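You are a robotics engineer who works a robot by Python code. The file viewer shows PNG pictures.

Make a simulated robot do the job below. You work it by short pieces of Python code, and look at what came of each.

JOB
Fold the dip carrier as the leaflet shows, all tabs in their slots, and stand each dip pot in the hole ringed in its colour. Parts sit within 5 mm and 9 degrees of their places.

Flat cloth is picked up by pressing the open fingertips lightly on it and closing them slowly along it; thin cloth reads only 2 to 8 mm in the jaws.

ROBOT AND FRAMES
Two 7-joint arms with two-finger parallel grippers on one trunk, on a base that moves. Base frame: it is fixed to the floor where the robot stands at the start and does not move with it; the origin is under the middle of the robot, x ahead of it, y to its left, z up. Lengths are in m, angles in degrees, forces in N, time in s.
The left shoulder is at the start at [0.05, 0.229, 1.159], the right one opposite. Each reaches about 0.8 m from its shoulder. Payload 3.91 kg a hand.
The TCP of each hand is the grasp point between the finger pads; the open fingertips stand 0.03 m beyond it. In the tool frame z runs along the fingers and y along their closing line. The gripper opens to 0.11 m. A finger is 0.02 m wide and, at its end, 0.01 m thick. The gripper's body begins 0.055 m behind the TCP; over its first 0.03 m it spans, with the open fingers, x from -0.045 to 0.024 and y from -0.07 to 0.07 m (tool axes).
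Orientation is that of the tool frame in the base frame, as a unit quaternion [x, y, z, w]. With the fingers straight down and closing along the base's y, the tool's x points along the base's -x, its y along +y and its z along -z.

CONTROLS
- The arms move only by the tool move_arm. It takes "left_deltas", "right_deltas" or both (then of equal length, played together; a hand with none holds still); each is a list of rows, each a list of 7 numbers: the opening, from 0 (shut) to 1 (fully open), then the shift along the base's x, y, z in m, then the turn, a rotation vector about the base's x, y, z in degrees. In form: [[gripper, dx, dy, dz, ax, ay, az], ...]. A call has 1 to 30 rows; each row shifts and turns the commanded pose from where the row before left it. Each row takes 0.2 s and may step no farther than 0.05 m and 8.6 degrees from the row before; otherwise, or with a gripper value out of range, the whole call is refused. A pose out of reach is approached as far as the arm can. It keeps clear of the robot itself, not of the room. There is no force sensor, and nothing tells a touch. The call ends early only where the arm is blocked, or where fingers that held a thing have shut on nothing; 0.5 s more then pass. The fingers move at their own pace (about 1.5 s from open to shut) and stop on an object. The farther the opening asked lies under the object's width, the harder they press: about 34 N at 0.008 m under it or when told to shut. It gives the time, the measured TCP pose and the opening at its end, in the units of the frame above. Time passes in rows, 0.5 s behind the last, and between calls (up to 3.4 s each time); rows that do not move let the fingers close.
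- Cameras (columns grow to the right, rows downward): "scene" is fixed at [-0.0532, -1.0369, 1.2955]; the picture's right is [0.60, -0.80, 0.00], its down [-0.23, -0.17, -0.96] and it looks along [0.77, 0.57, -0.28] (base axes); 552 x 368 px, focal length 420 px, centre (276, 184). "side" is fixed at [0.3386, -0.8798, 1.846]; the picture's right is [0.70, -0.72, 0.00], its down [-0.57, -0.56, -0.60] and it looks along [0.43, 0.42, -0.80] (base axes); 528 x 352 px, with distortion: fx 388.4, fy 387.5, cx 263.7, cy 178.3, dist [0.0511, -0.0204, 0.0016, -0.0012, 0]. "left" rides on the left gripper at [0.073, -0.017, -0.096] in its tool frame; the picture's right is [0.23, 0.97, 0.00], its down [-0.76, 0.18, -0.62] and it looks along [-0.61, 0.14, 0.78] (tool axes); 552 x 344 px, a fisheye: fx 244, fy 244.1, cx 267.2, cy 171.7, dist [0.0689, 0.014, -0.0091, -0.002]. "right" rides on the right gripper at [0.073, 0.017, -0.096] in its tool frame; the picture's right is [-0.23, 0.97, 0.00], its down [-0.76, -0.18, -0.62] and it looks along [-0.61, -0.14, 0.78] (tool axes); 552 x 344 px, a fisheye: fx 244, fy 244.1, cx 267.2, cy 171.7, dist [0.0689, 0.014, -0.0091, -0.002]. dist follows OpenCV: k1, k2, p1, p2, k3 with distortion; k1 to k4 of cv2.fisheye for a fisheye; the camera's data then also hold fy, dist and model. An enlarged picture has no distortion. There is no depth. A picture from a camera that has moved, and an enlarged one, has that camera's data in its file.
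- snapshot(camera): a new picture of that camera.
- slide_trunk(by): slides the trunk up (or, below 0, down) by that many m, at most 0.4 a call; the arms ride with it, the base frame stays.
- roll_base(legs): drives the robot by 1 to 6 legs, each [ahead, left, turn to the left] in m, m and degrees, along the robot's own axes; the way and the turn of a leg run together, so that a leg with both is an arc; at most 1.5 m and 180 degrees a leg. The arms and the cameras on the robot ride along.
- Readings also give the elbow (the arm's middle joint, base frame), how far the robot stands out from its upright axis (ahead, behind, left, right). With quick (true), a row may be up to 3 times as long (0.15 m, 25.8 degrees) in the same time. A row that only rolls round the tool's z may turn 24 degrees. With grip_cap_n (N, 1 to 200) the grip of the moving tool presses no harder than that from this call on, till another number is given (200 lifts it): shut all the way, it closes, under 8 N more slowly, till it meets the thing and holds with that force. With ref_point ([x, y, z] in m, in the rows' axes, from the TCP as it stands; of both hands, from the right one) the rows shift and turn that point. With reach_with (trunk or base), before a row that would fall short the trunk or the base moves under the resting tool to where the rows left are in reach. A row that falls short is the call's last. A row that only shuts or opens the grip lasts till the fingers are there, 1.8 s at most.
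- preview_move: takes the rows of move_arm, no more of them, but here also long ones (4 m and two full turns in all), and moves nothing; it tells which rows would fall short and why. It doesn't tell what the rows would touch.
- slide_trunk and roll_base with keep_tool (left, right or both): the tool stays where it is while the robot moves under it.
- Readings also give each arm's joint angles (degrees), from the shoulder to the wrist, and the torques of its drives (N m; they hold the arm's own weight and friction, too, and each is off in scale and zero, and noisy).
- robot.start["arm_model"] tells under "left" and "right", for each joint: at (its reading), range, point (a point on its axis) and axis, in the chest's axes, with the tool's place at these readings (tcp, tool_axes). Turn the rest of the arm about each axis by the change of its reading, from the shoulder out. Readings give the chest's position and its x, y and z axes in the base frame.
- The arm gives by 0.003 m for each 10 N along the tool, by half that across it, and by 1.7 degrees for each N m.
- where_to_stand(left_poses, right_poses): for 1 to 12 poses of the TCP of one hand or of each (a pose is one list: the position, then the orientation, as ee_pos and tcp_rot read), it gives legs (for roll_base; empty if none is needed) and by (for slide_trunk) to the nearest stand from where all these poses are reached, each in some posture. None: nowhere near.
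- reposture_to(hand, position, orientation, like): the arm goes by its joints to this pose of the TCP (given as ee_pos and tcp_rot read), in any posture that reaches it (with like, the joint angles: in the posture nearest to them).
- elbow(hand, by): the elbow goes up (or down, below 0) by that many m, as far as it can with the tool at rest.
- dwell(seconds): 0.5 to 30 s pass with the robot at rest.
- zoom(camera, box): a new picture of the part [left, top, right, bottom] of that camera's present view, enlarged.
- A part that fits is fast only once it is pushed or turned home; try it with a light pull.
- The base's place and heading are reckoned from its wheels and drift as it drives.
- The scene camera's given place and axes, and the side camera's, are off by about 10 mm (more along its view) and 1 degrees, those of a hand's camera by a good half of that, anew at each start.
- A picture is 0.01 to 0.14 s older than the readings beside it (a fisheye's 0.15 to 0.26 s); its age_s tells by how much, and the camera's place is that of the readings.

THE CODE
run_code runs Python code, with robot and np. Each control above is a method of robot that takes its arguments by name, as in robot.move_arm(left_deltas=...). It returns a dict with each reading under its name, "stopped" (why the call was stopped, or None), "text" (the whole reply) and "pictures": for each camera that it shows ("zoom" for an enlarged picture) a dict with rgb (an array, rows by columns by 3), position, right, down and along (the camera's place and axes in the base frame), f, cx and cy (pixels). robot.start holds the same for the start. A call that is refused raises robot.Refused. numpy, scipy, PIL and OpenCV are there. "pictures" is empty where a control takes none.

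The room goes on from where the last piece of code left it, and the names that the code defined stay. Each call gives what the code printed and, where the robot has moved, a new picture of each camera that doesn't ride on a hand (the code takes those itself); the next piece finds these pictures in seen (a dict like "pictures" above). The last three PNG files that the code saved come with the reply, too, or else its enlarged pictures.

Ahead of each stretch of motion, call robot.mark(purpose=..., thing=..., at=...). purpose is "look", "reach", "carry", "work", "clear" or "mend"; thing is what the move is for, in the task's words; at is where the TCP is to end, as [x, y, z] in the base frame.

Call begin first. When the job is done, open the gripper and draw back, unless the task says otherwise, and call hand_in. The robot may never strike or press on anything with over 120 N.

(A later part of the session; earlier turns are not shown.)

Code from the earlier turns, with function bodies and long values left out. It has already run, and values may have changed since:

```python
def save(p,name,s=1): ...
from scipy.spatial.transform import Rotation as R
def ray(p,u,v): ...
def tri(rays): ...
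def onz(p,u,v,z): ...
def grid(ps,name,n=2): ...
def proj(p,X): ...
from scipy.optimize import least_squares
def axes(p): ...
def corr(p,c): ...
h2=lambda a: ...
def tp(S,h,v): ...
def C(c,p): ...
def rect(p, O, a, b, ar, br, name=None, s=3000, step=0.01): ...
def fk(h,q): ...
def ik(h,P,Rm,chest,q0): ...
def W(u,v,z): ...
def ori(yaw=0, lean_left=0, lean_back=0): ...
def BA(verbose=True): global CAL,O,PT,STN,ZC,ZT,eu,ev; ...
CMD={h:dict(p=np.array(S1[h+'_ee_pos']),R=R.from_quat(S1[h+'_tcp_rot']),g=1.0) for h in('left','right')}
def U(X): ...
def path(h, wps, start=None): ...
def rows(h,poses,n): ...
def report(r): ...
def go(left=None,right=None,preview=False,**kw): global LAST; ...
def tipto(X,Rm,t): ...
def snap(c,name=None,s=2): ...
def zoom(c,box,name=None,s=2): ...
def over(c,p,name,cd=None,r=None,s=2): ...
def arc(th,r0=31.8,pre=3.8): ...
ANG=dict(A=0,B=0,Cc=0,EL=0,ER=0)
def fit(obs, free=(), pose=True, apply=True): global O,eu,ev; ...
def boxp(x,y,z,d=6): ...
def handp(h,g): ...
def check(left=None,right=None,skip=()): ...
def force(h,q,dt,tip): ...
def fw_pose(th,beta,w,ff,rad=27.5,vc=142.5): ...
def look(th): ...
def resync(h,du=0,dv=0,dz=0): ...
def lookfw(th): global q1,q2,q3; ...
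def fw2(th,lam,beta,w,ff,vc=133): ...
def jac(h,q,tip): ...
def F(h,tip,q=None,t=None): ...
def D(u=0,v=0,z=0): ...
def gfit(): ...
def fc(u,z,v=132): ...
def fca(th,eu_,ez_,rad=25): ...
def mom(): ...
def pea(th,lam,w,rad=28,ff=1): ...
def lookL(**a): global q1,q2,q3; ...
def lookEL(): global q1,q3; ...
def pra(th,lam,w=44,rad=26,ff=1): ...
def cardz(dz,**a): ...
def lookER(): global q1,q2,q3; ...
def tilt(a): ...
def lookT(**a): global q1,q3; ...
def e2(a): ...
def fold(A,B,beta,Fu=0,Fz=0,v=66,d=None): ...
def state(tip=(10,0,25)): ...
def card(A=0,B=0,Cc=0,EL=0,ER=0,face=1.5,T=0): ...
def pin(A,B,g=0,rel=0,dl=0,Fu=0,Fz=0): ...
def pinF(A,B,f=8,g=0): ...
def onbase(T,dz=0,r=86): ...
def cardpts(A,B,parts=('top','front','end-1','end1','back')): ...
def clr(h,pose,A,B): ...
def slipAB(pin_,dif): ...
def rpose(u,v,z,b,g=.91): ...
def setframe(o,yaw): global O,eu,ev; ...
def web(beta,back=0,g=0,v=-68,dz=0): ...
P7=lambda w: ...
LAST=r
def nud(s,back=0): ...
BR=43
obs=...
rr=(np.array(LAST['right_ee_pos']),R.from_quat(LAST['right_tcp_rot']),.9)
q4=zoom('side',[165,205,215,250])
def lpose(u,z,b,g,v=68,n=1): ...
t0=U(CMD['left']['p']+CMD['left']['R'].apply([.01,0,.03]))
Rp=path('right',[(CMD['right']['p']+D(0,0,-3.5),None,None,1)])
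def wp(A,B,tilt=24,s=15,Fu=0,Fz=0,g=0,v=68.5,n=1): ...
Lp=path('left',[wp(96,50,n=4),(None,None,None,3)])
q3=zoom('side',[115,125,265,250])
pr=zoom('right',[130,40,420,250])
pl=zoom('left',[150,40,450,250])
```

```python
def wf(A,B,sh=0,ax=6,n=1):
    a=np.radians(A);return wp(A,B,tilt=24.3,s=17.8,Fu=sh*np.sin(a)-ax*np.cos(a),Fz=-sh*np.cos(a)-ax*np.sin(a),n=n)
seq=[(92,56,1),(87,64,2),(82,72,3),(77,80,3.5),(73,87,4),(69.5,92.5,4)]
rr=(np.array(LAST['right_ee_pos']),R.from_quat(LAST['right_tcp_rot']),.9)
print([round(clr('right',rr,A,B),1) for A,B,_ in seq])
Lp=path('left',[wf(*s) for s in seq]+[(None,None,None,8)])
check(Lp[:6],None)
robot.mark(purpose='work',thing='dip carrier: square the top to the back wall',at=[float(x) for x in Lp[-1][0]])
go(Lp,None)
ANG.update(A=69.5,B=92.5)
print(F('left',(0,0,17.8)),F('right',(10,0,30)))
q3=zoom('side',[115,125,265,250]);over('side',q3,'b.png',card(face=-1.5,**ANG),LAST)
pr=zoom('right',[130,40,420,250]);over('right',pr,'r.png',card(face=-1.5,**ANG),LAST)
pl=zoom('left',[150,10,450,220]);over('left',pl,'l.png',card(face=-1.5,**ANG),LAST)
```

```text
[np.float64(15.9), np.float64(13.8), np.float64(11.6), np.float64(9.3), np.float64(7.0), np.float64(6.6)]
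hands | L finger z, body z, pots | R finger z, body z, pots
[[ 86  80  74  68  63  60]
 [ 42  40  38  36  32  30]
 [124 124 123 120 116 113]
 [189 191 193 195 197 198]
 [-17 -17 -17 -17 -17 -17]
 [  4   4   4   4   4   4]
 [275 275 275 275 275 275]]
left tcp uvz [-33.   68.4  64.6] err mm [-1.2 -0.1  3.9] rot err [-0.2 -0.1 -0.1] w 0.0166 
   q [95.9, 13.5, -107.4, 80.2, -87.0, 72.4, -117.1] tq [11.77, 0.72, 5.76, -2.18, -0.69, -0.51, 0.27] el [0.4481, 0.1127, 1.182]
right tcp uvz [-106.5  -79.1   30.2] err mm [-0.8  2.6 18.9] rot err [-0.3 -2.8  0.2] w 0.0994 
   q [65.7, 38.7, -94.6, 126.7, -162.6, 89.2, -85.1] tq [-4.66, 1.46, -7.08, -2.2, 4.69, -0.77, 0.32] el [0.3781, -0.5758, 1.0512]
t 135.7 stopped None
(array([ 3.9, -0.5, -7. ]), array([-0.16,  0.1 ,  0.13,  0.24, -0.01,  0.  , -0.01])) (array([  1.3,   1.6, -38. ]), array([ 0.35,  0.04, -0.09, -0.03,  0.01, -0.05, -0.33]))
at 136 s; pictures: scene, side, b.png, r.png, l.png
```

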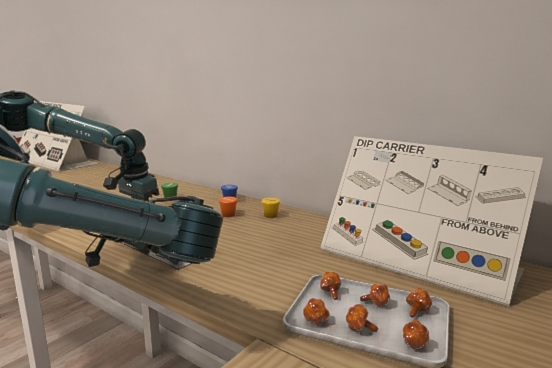

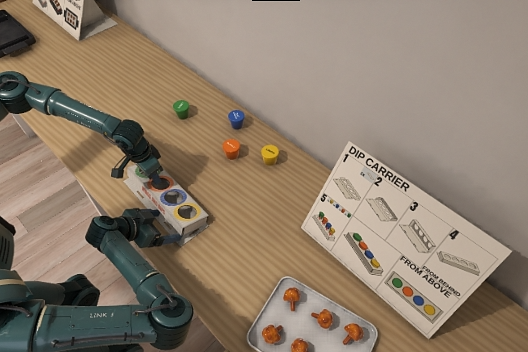

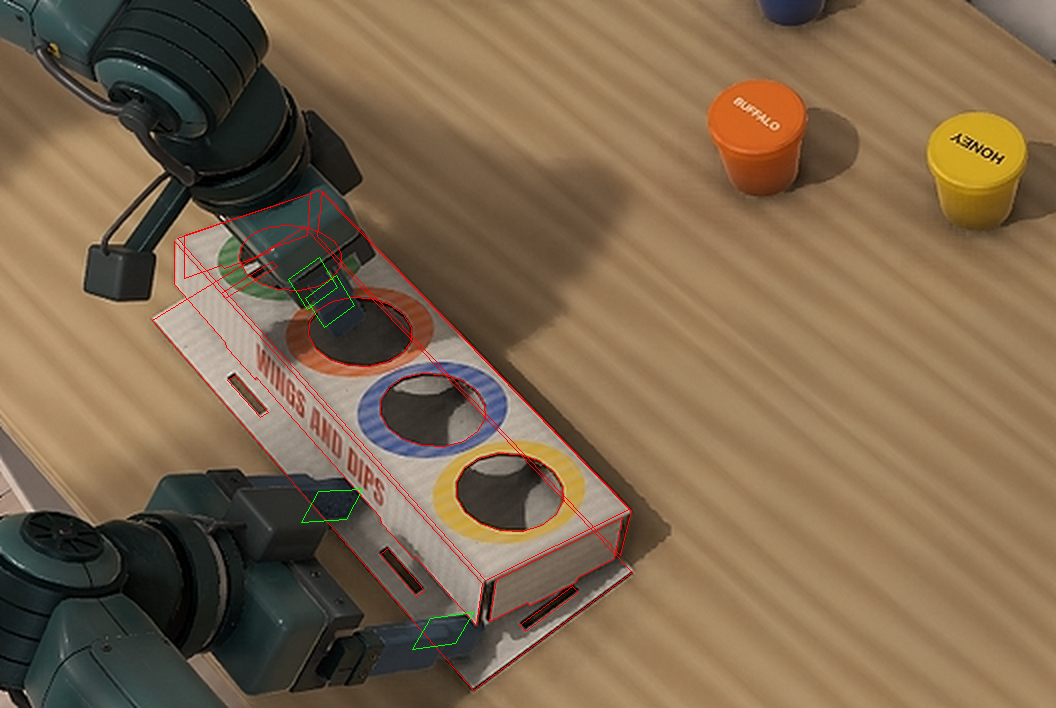

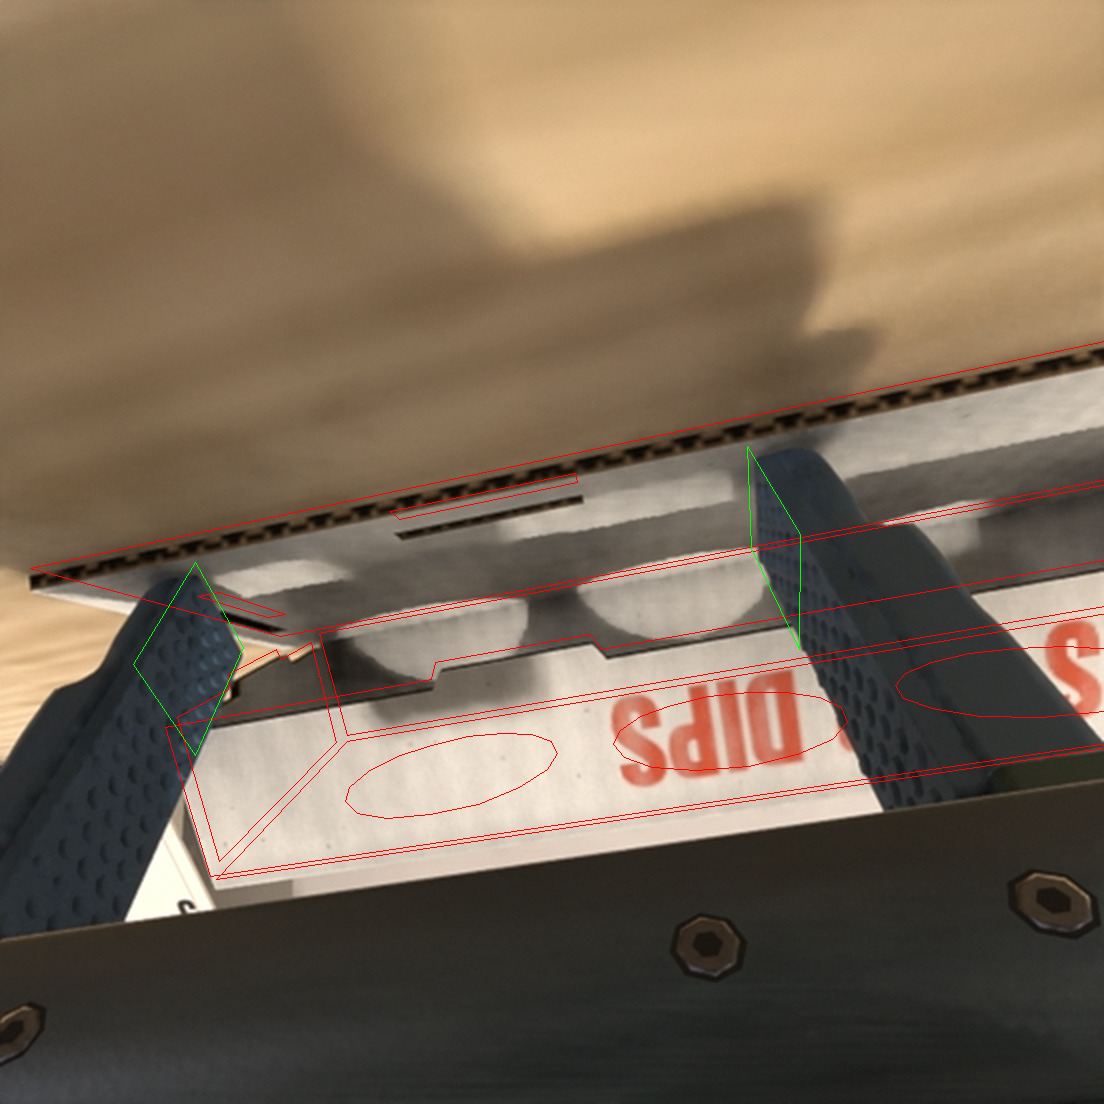

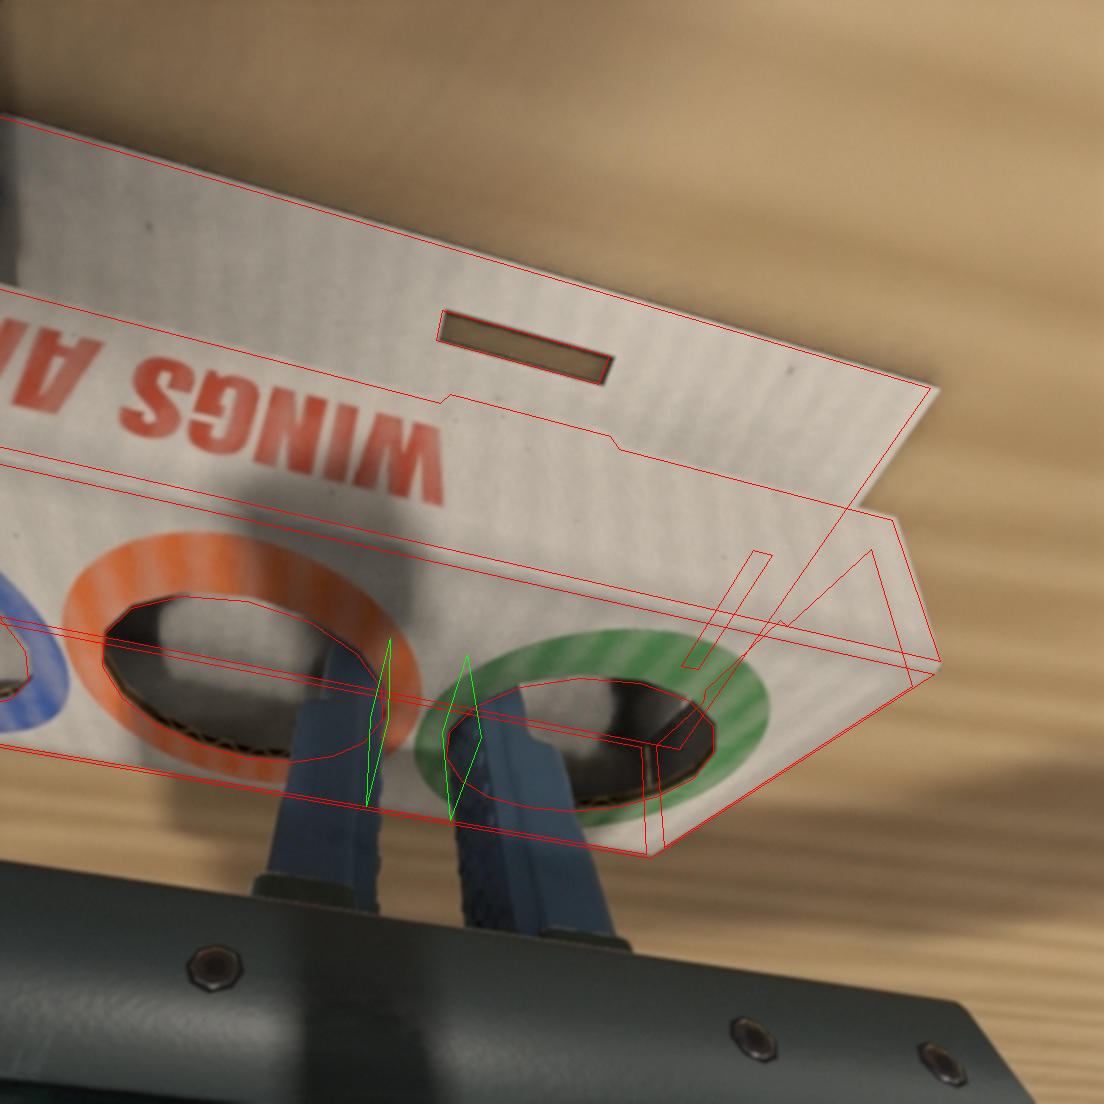

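```python
Lp=path('left',[wf(71,91.5,5,9),wf(72.5,90.5,4.5,11),wf(72.5,90.5,4.5,11),wf(73,90.5,4.5,11),wf(76,90.3,4,11),wf(80,90,3.5,11),wf(83.3,90,3,11),(None,None,None,2)])
Rp=path('right',[(None,None,None,1),rpose(-93,-80,-4,BR),rpose(-94,-80,5,BR),rpose(-108,-81,16,41),rpose(-122,-86,30,36),rpose(-130,-92,42,30)])
for l,r,AB in zip(Lp,Rp,[(71,91.5),(72.5,90.5),(72.5,90.5),(73,90.5),(76,90.3),(80,90)]): print(round(clr('right',r,*AB),1),end=' ')
check(Lp,Rp)
robot.mark(purpose='work',thing='dip carrier: lower the tabs to their slots',at=[float(x) for x in Lp[-1][0]])
go(Lp,Rp)
ANG.update(A=83.3,B=90)
print(F('left',(0,0,17.8)))
q3=zoom('side',[125,145,225,250]);over('side',q3,'b.png',card(face=-1.5,**ANG),None)
pr=zoom('right',[130,40,450,250]);over('right',pr,'r.png',card(face=-1.5,**ANG),None)
pl=zoom('left',[150,10,450,220]);over('left',pl,'l.png',card(face=-1.5,**ANG),None)
```

```text
17.8 8.0 3.6 7.6 22.8 30.0 hands | L finger z, body z, pots | R finger z, body z, pots
[[ 58  51  49  50  51  56  54  54  54]
 [ 28  27  27  26  24  22  19  19  19]
 [111 109 109 109 105 101  96  96  96]
 [199 201 201 202 208 216 222 222 222]
 [-17  -4   5  16  30  42  42  42  42]
 [  4  17  26  42  68  94  94  94  94]
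 [275 275 276 290 303 311 311 311 311]]
left tcp uvz [-42.7  66.9  57.3] err mm [ 2.2 -1.6  6.4] rot err [-0.1  0.8  0.1] w 0.0163 
   q [97.7, 16.2, -111.1, 92.1, -100.2, 66.0, -103.6] tq [8.43, 0.52, 4.19, -0.25, -0.26, -0.42, 0.35] el [0.4442, 0.1276, 1.1902]
right tcp uvz [-135.1  -92.2   69.5] err mm [ 1.2 -0.2 -3.5] rot err [0.2 0.1 0.3] w 0.0996 
   q [71.3, 41.9, -85.1, 131.3, -135.4, 93.5, -90.3] tq [10.43, 0.25, 4.88, 1.72, -0.65, -0.11, -0.07] el [0.377, -0.5893, 1.0812]
t 138.4 stopped None
(array([  3.6,  -1.4, -12.6]), array([-0.21, -0.3 ,  0.19, -1.06,  0.03,  0.01, -0.09]))
at 138 s; pictures: scene, side, b.png, r.png, l.png
```

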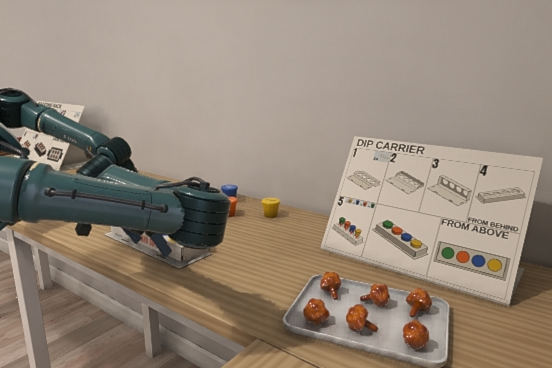

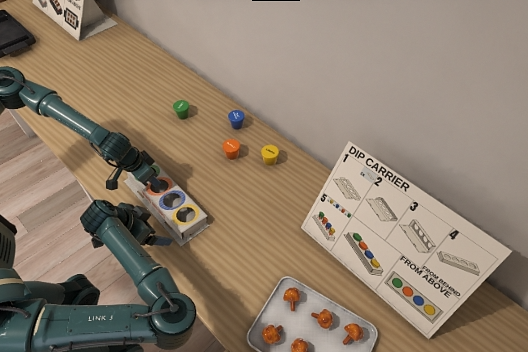

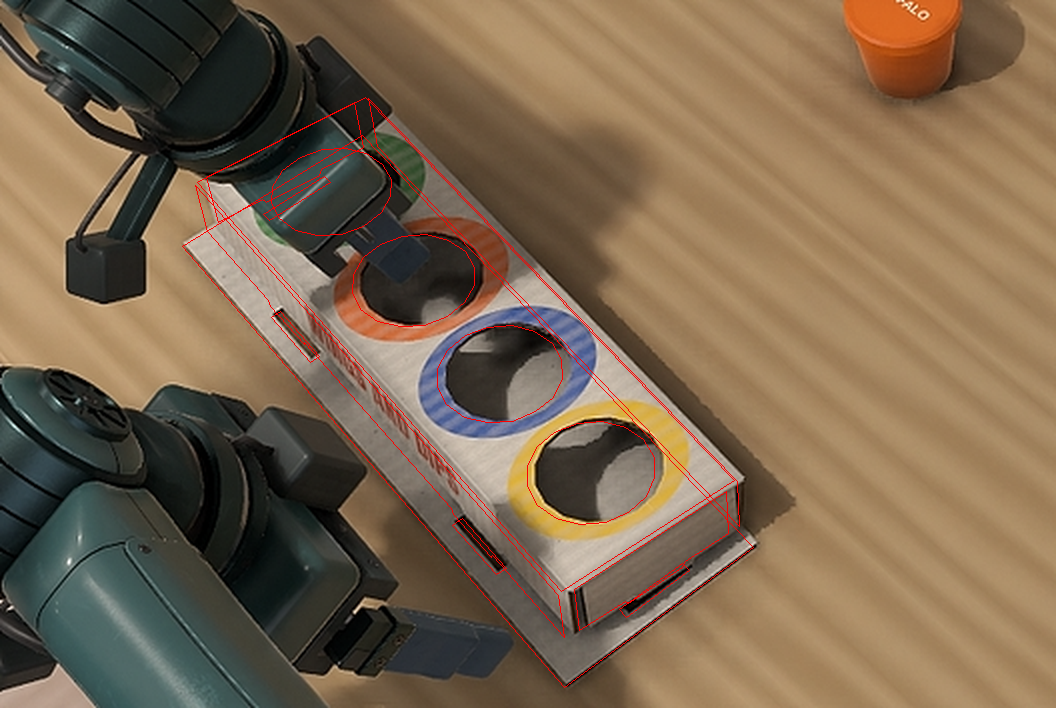

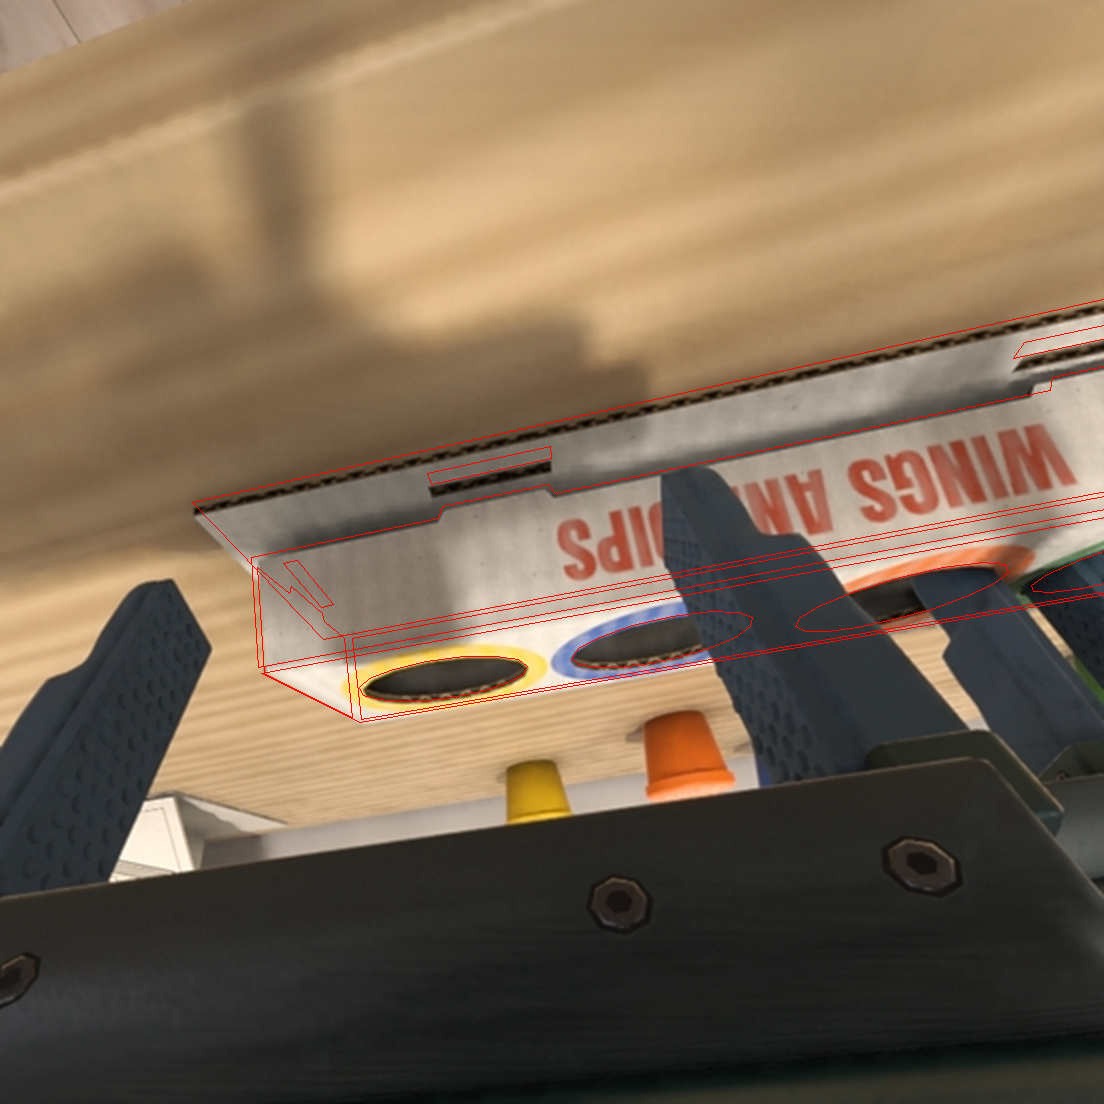

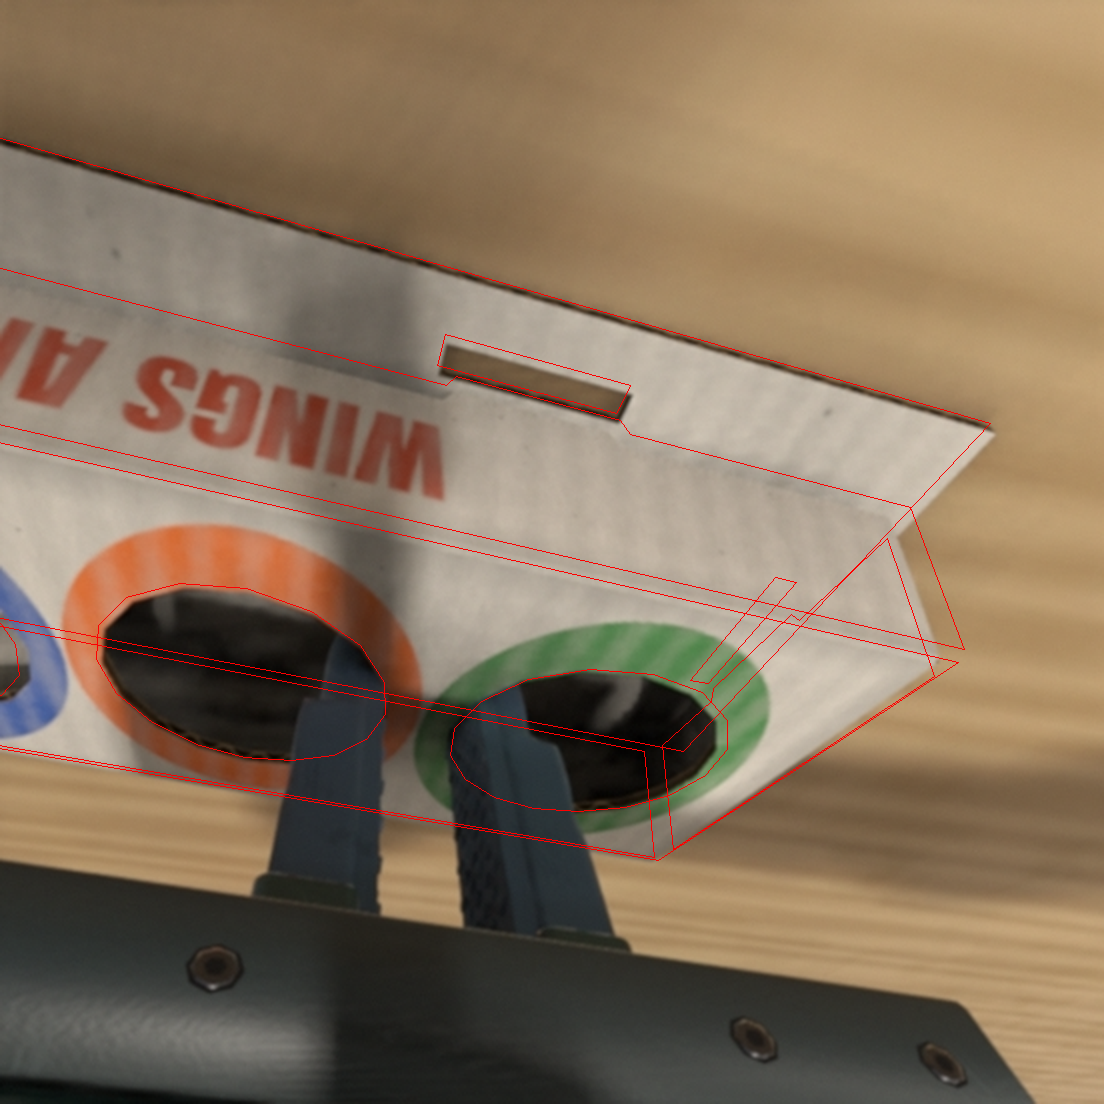

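```python
q3=zoom('side',[170,208,215,250]);over('side',q3,'b.png',{},None)
q1=zoom('scene',[160,230,220,272]);over('scene',q1,'a.png',{},None)
pr=zoom('right',[180,110,310,215]);over('right',pr,'r.png',{},None)
```

```text
at 138 s; pictures: b.png, a.png, r.png
```

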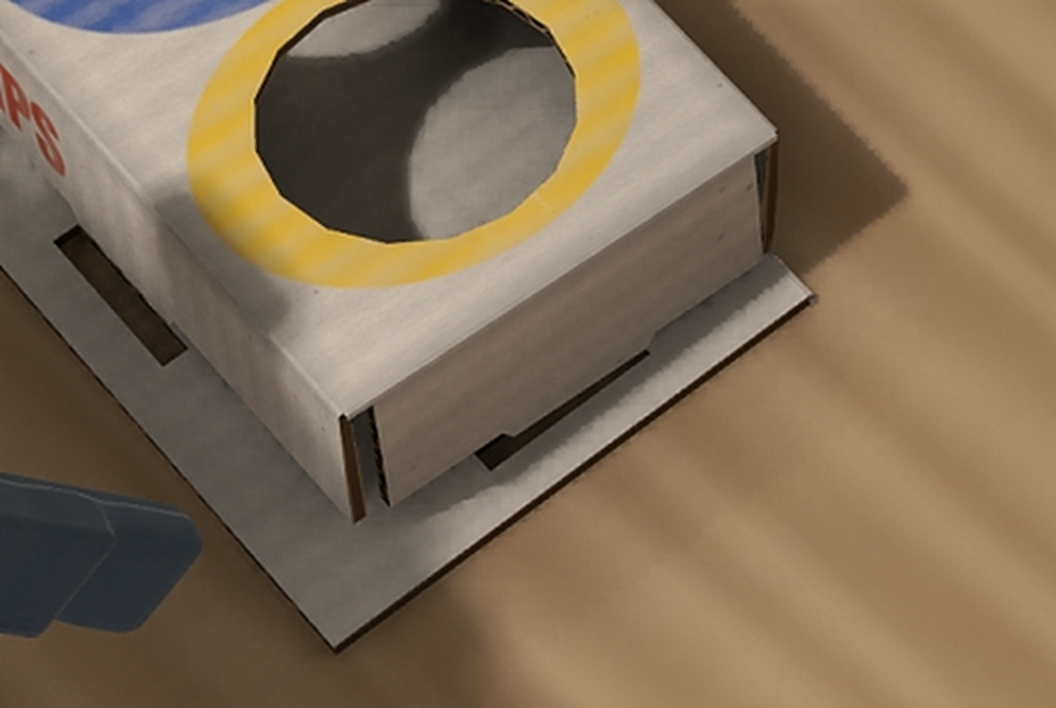

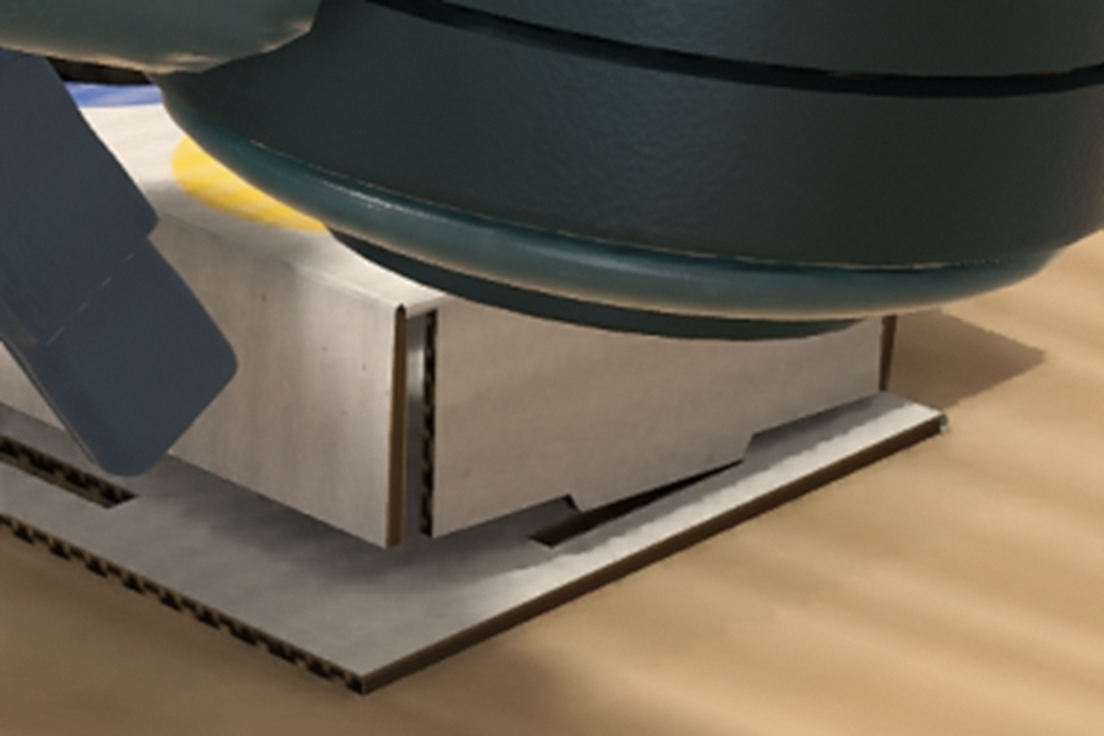

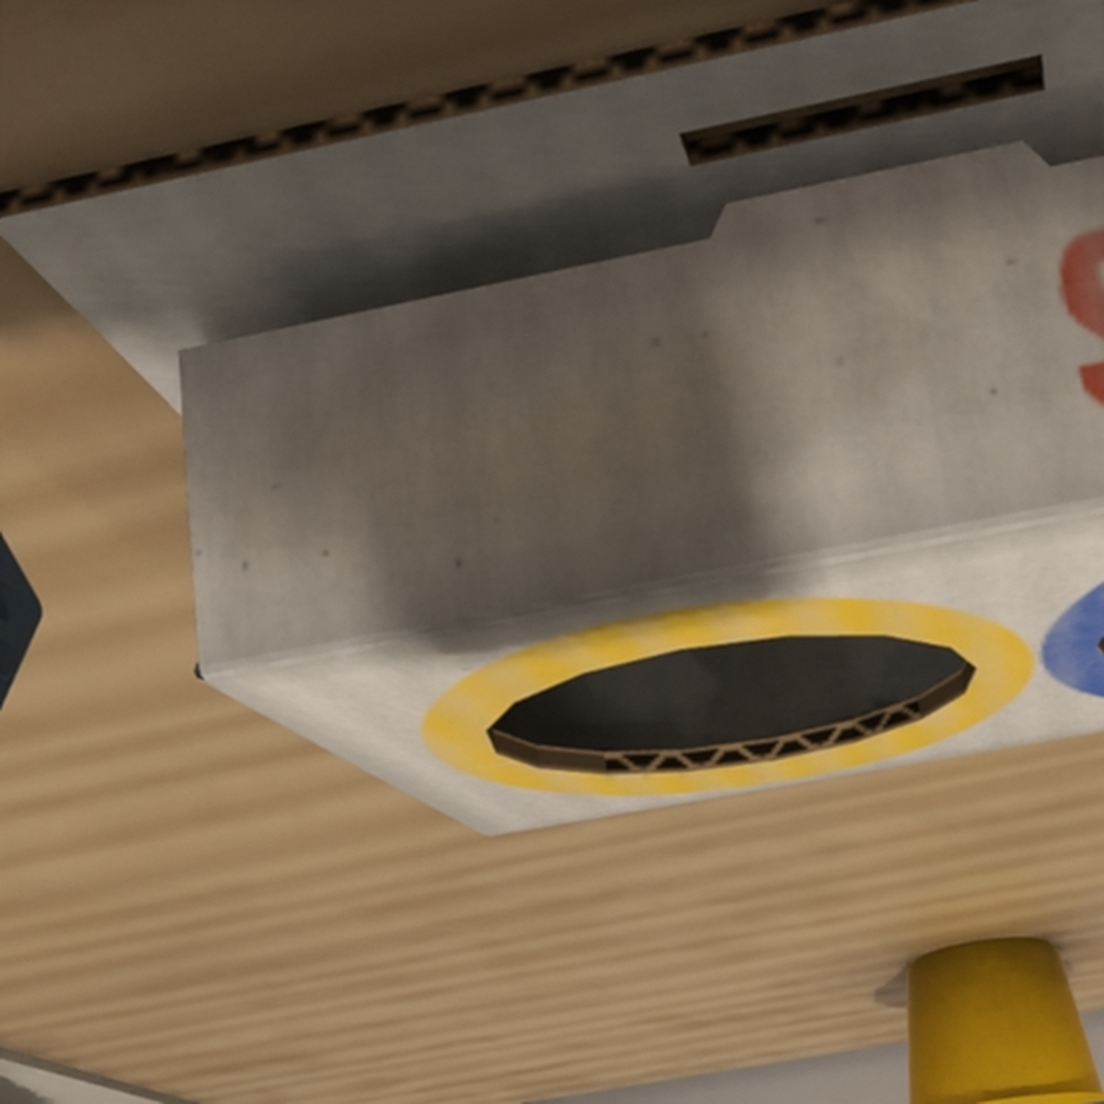

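```python
def lfit(obs,free=('A','B','Cc','ER')):
    ps=[]
    for o in obs:
        if not any(o[1] is p for p in ps): ps.append(o[1])
    nf=len(free)
    def res(x):
        a=dict(ANG);a.update(dict(zip(free,x[:nf])));cds={f:card(face=f*1.5,**a) for f in{o[4] for o in obs}};r=[]
        for c,p,k,i,f,uv in obs:
            j=[n for n,pp in enumerate(ps) if pp is p][0]
            r+=list(proj(C(c,p),W(*(cds[f][k][i]+x[nf+3*j:nf+3*j+3])))-h2(uv))
        return np.r_[r,x[nf:]*.7]
    s=least_squares(res,np.r_[[ANG[k] for k in free],np.zeros(3*len(ps))])
    print(dict(zip(free,np.round(s.x[:nf],1).tolist())),np.round(s.x[nf:],1),'res',np.round(s.fun[:2*len(obs)],1))
    ANG.update(dict(zip(free,s.x[:nf])))
    cd=card(face=0,**ANG);print('front tab',np.round(cd['front'][3],1),'end tab',np.round(cd['end-1'][3],1),np.round(cd['end-1'][4],1))
S=lambda c,p,L:[(c,p)+l for l in L]
obs=S('scene',q1,[('base',0,1,(363,676)),('base',1,1,(944,414)),('se-1',0,1,(529,538)),('se-1',3,1,(552,547)),('se-1',2,1,(741,462)),('sf-1',3,1,(110,508)),('sf-1',2,1,(138,496)),('front',1,-1,(387,546)),('front',0,-1,(395,309)),('end-1',6,-1,(432,536)),('end-1',7,-1,(436,310)),('end-1',5,-1,(570,494)),('end-1',4,-1,(580,512)),('end-1',2,-1,(751,435)),('end-1',1,-1,(878,390))])+\
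S('side',q3,[('base',0,1,(334,646)),('base',1,1,(813,294)),('se-1',0,1,(475,455)),('se-1',3,1,(491,471)),('se-1',2,1,(650,353)),('sf-1',0,1,(53,241)),('sf-1',3,1,(163,366)),('sf-1',2,1,(188,349)),('front',1,-1,(353,522)),('front',0,-1,(338,418)),('end-1',6,-1,(390,506)),('end-1',7,-1,(373,405)),('end-1',4,-1,(514,436)),('end-1',1,-1,(763,260)),('back',1,-1,(777,135))])+\
S('right',pr,[('sf-1',3,1,(680,134)),('sf-1',2,1,(692,165)),('sf-1',0,1,(1041,55)),('sf-1',1,1,(1044,89)),('front',1,-1,(180,352)),('front',2,-1,(710,237)),('front',3,-1,(727,203)),('front',4,-1,(1024,141)),('front',5,-1,(1050,166)),('top',0,-1,(488,835))])
lfit(obs)
over('scene',q1,'a.png',card(face=-1.5,**ANG),None)
```

```text
{'A': 79.1, 'B': 95.2, 'Cc': 90.3, 'ER': 90.8} [ 1.3 -0.9  0.2  1.2 -1.1  0.6  2.1 -0.5 -0.1] res [ 0.1 -0.7 -0.8 -0.6 -1.5 -0.3 -0.5  0.6  1.9 -0.1 -0.9 -0.2  0.5 -0.6  0.1  0.7 -1.5  2.1  0.2  0.5  2.6 -2.8  0.3 -0.6 -0.8 -0.3  0.   0.1 -0.2
  2.4  0.7 -0.2 -2.5  0.5 -1.2 -1.6 -0.5  0.  -0.7  0.5  0.9 -0.5  0.6 -0.7  0.1 -0.9  0.8  1.  -0.5  1.8  0.3  0.4  1.6  0.2 -1.2  0.4 -1.   0.6
  2.2 -1.5  0.8 -0.3  0.5 -0.5 -0.1  0.4 -0.2  0.  -1.3 -1.6  1.3  0.1 -1.4  1.2  1.4  0.3 -0.5  0.5 -0.8 -0.6]
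front tab [-84.7 -89.    8.5] end tab [ -27.1 -143.2    2.7] [ -55.3 -143.2    5.6]
at 138 s; pictures: a.png
```

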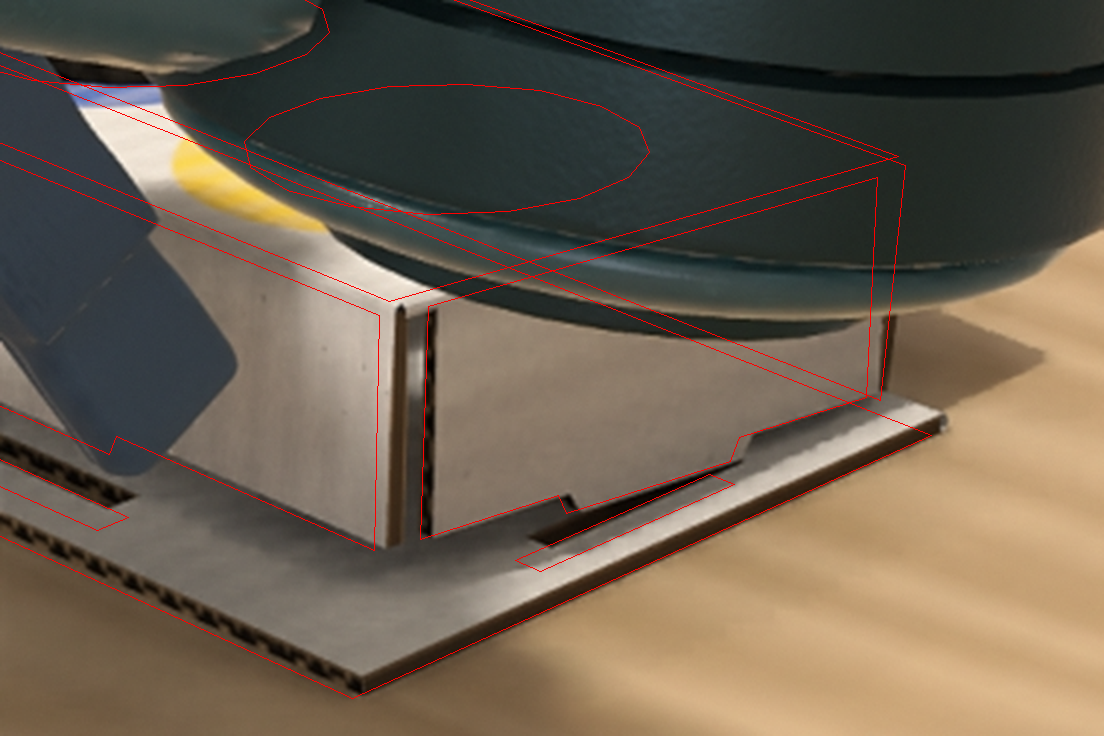

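```python
def wq(ph,du=-3.0,ax=11):
    w=wf(ph-91,90,3,ax);return (w[0]+D(du,0,0),)+w[1:]
Lp=path('left',[wq(174.3),wq(175.6,-3.2),wq(176.8,-3.3),(None,None,None,2)])
go(Lp,None)
print(F('left',(0,0,17.8)))
q3=zoom('side',[170,208,215,250]);over('side',q3,'b.png',{},None)
q1=zoom('scene',[160,230,220,272]);over('scene',q1,'a.png',{},None)
pr=zoom('right',[180,110,310,215]);over('right',pr,'r.png',{},None)
```

```text
left tcp uvz [-47.8  68.4  52. ] err mm [ 2.6 -0.1  3.1] rot err [-0.3 -0.6 -0.1] w 0.0163 
   q [98.0, 16.9, -112.6, 96.3, -106.0, 64.7, -97.8] tq [9.42, 0.64, 5.21, -1.03, 0.1, -0.03, 0.26] el [0.443, 0.1323, 1.1944]
right tcp uvz [-134.8  -92.5   69.3] err mm [ 1.5 -0.5 -3.7] rot err [ 0.2 -0.   0.2] w 0.0996 
   q [71.3, 42.0, -85.1, 131.3, -135.4, 93.5, -90.3] tq [10.22, 0.41, 5.18, 1.6, -0.6, 0.05, 0.01] el [0.377, -0.5893, 1.0812]
t 139.4 stopped None
(array([ 0.2,  0.1, -7.7]), array([-0.08, -0.22, -0.01,  0.41, -0.03,  0.01,  0.  ]))
at 139 s; pictures: scene, side, b.png, a.png, r.png
```

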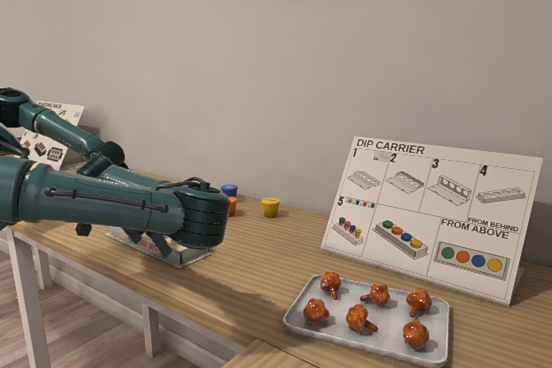

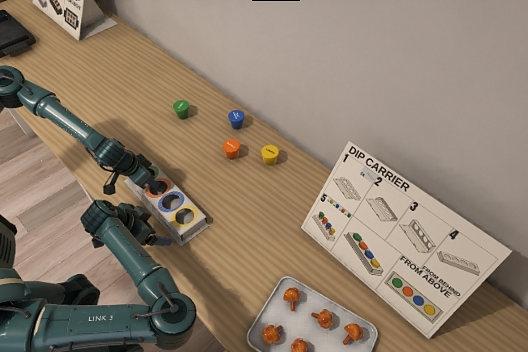

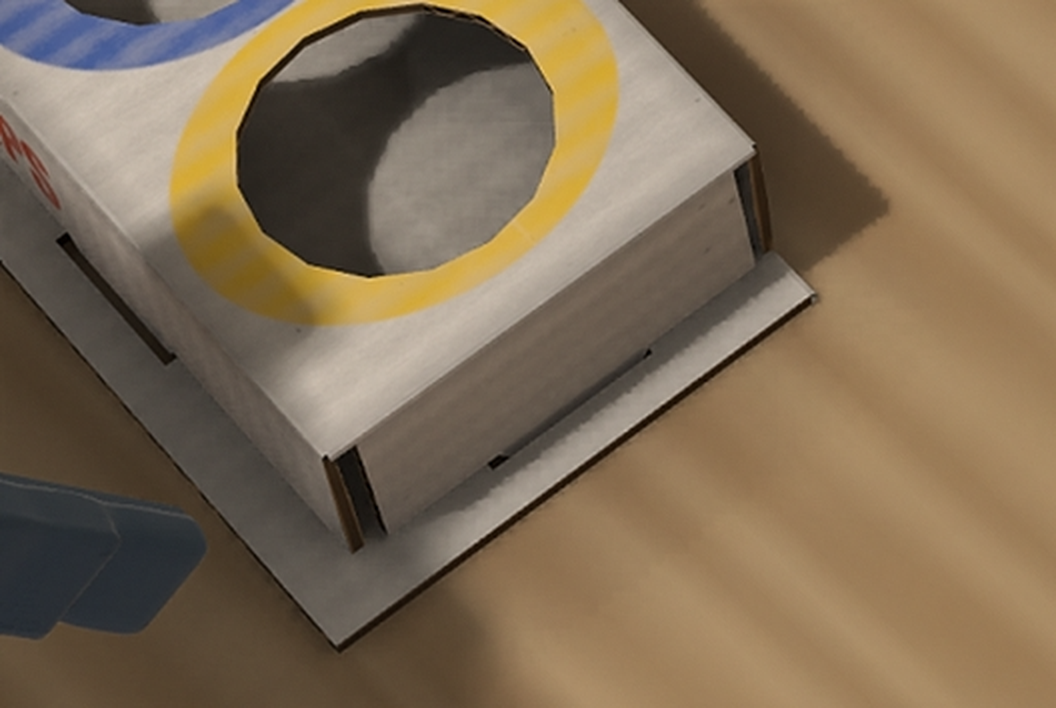

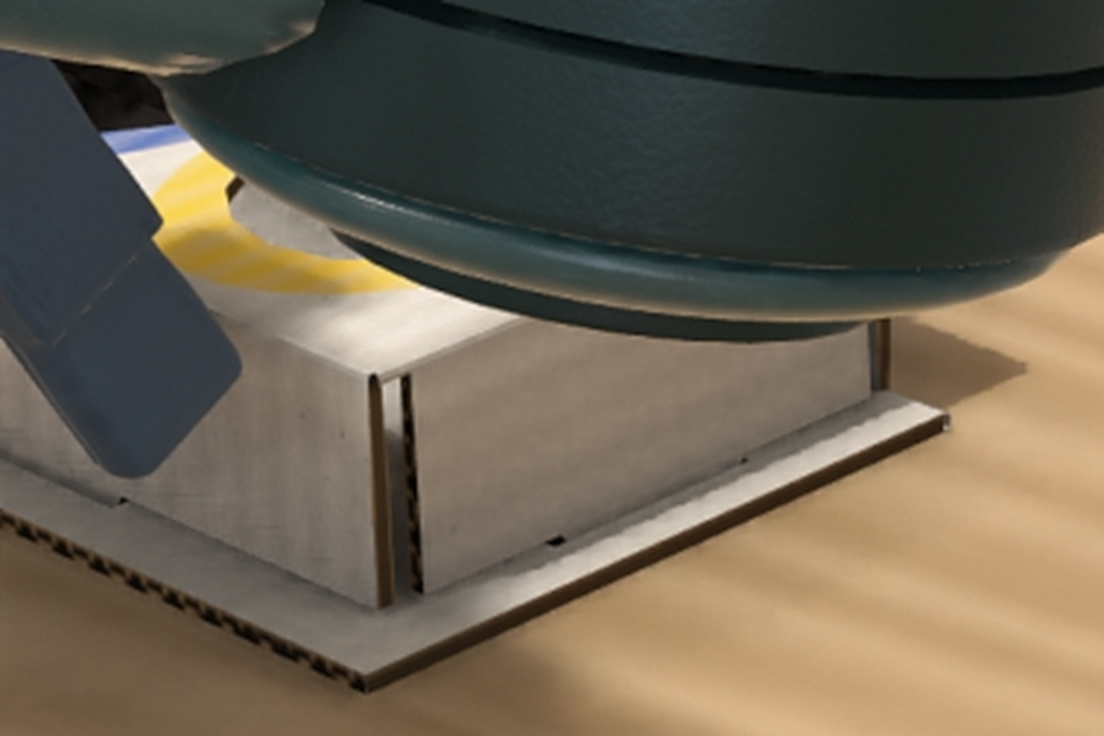

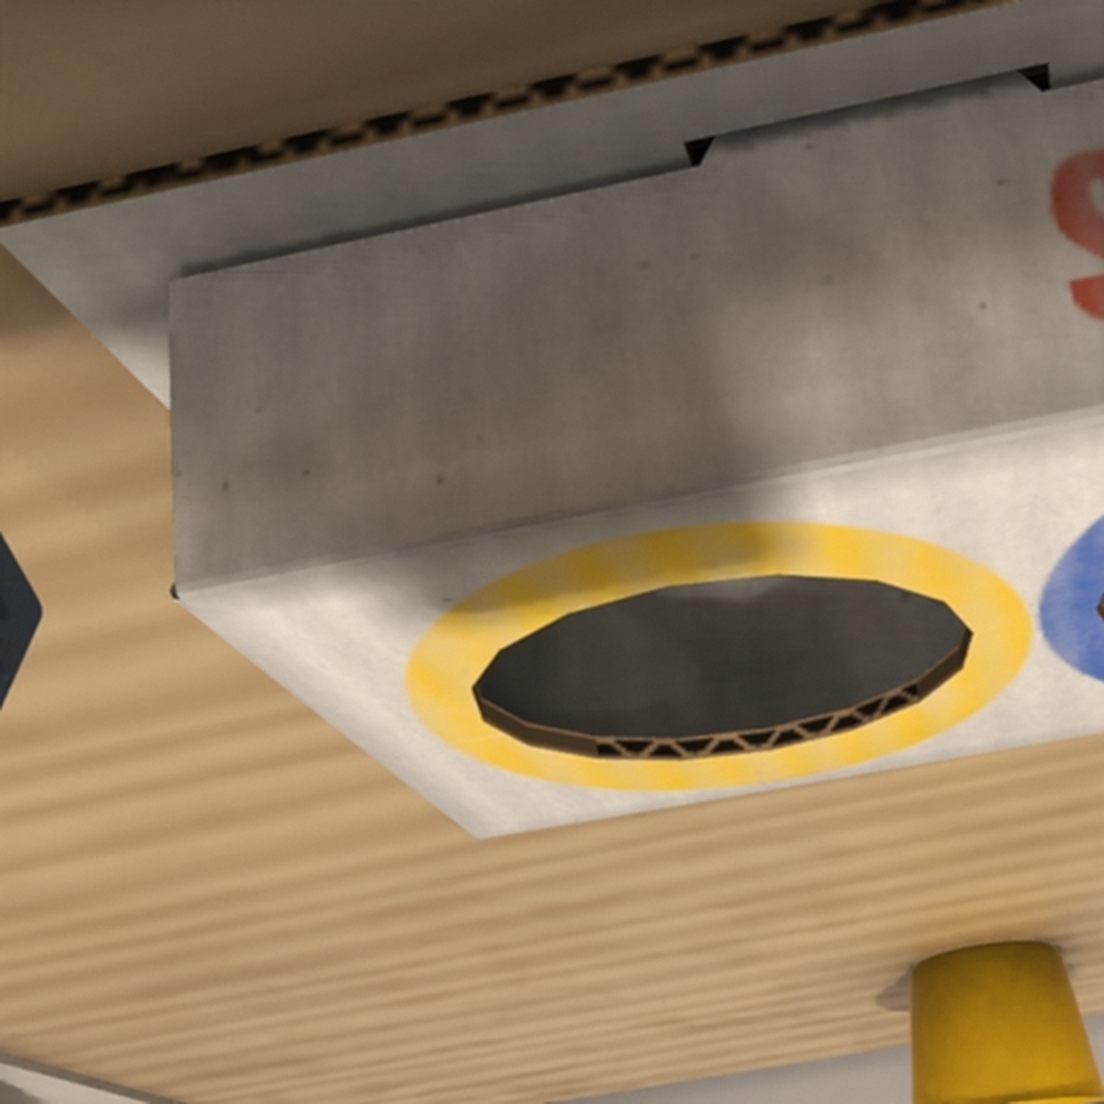

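```python
Lp=path('left',[wq(179,-2.8,14),wq(180.5,-2.5,20),wq(181,-2.5,26),(None,None,None,3)])
robot.mark(purpose='work',thing='dip carrier: press the tabs home',at=[float(x) for x in Lp[-1][0]])
go(Lp,None)
print(F('left',(0,0,17.8)))
q1=zoom('scene',[160,230,220,272]);over('scene',q1,'a.png',{},None)
pr=zoom('right',[180,70,460,215]);over('right',pr,'r.png',{},None)
pl=zoom('left',[230,40,440,190]);over('left',pl,'l.png',{},None)
```

```text
left tcp uvz [-48.7  67.4  51.3] err mm [ 4.4 -1.1 14.9] rot err [-0.   0.5  0. ] w 0.0163 
   q [98.1, 17.1, -113.5, 98.4, -110.6, 64.1, -94.1] tq [0.23, -1.35, -0.75, 2.44, 1.26, -0.19, 0.27] el [0.445, 0.1333, 1.1921]
right tcp uvz [-135.6  -92.3   70.1] err mm [ 0.7 -0.3 -2.9] rot err [ 0.2 -0.   0.2] w 0.0996 
   q [71.3, 42.0, -85.2, 131.3, -135.5, 93.5, -90.3] tq [10.46, 0.3, 5.09, 1.81, -0.57, -0.01, -0.03] el [0.377, -0.5893, 1.0812]
t 140.7 stopped None
(array([  1.5,  -1.4, -27.1]), array([ 0.38,  0.79,  0.15, -1.96,  0.11, -0.05, -0.01]))
at 141 s; pictures: scene, side, a.png, r.png, l.png
```

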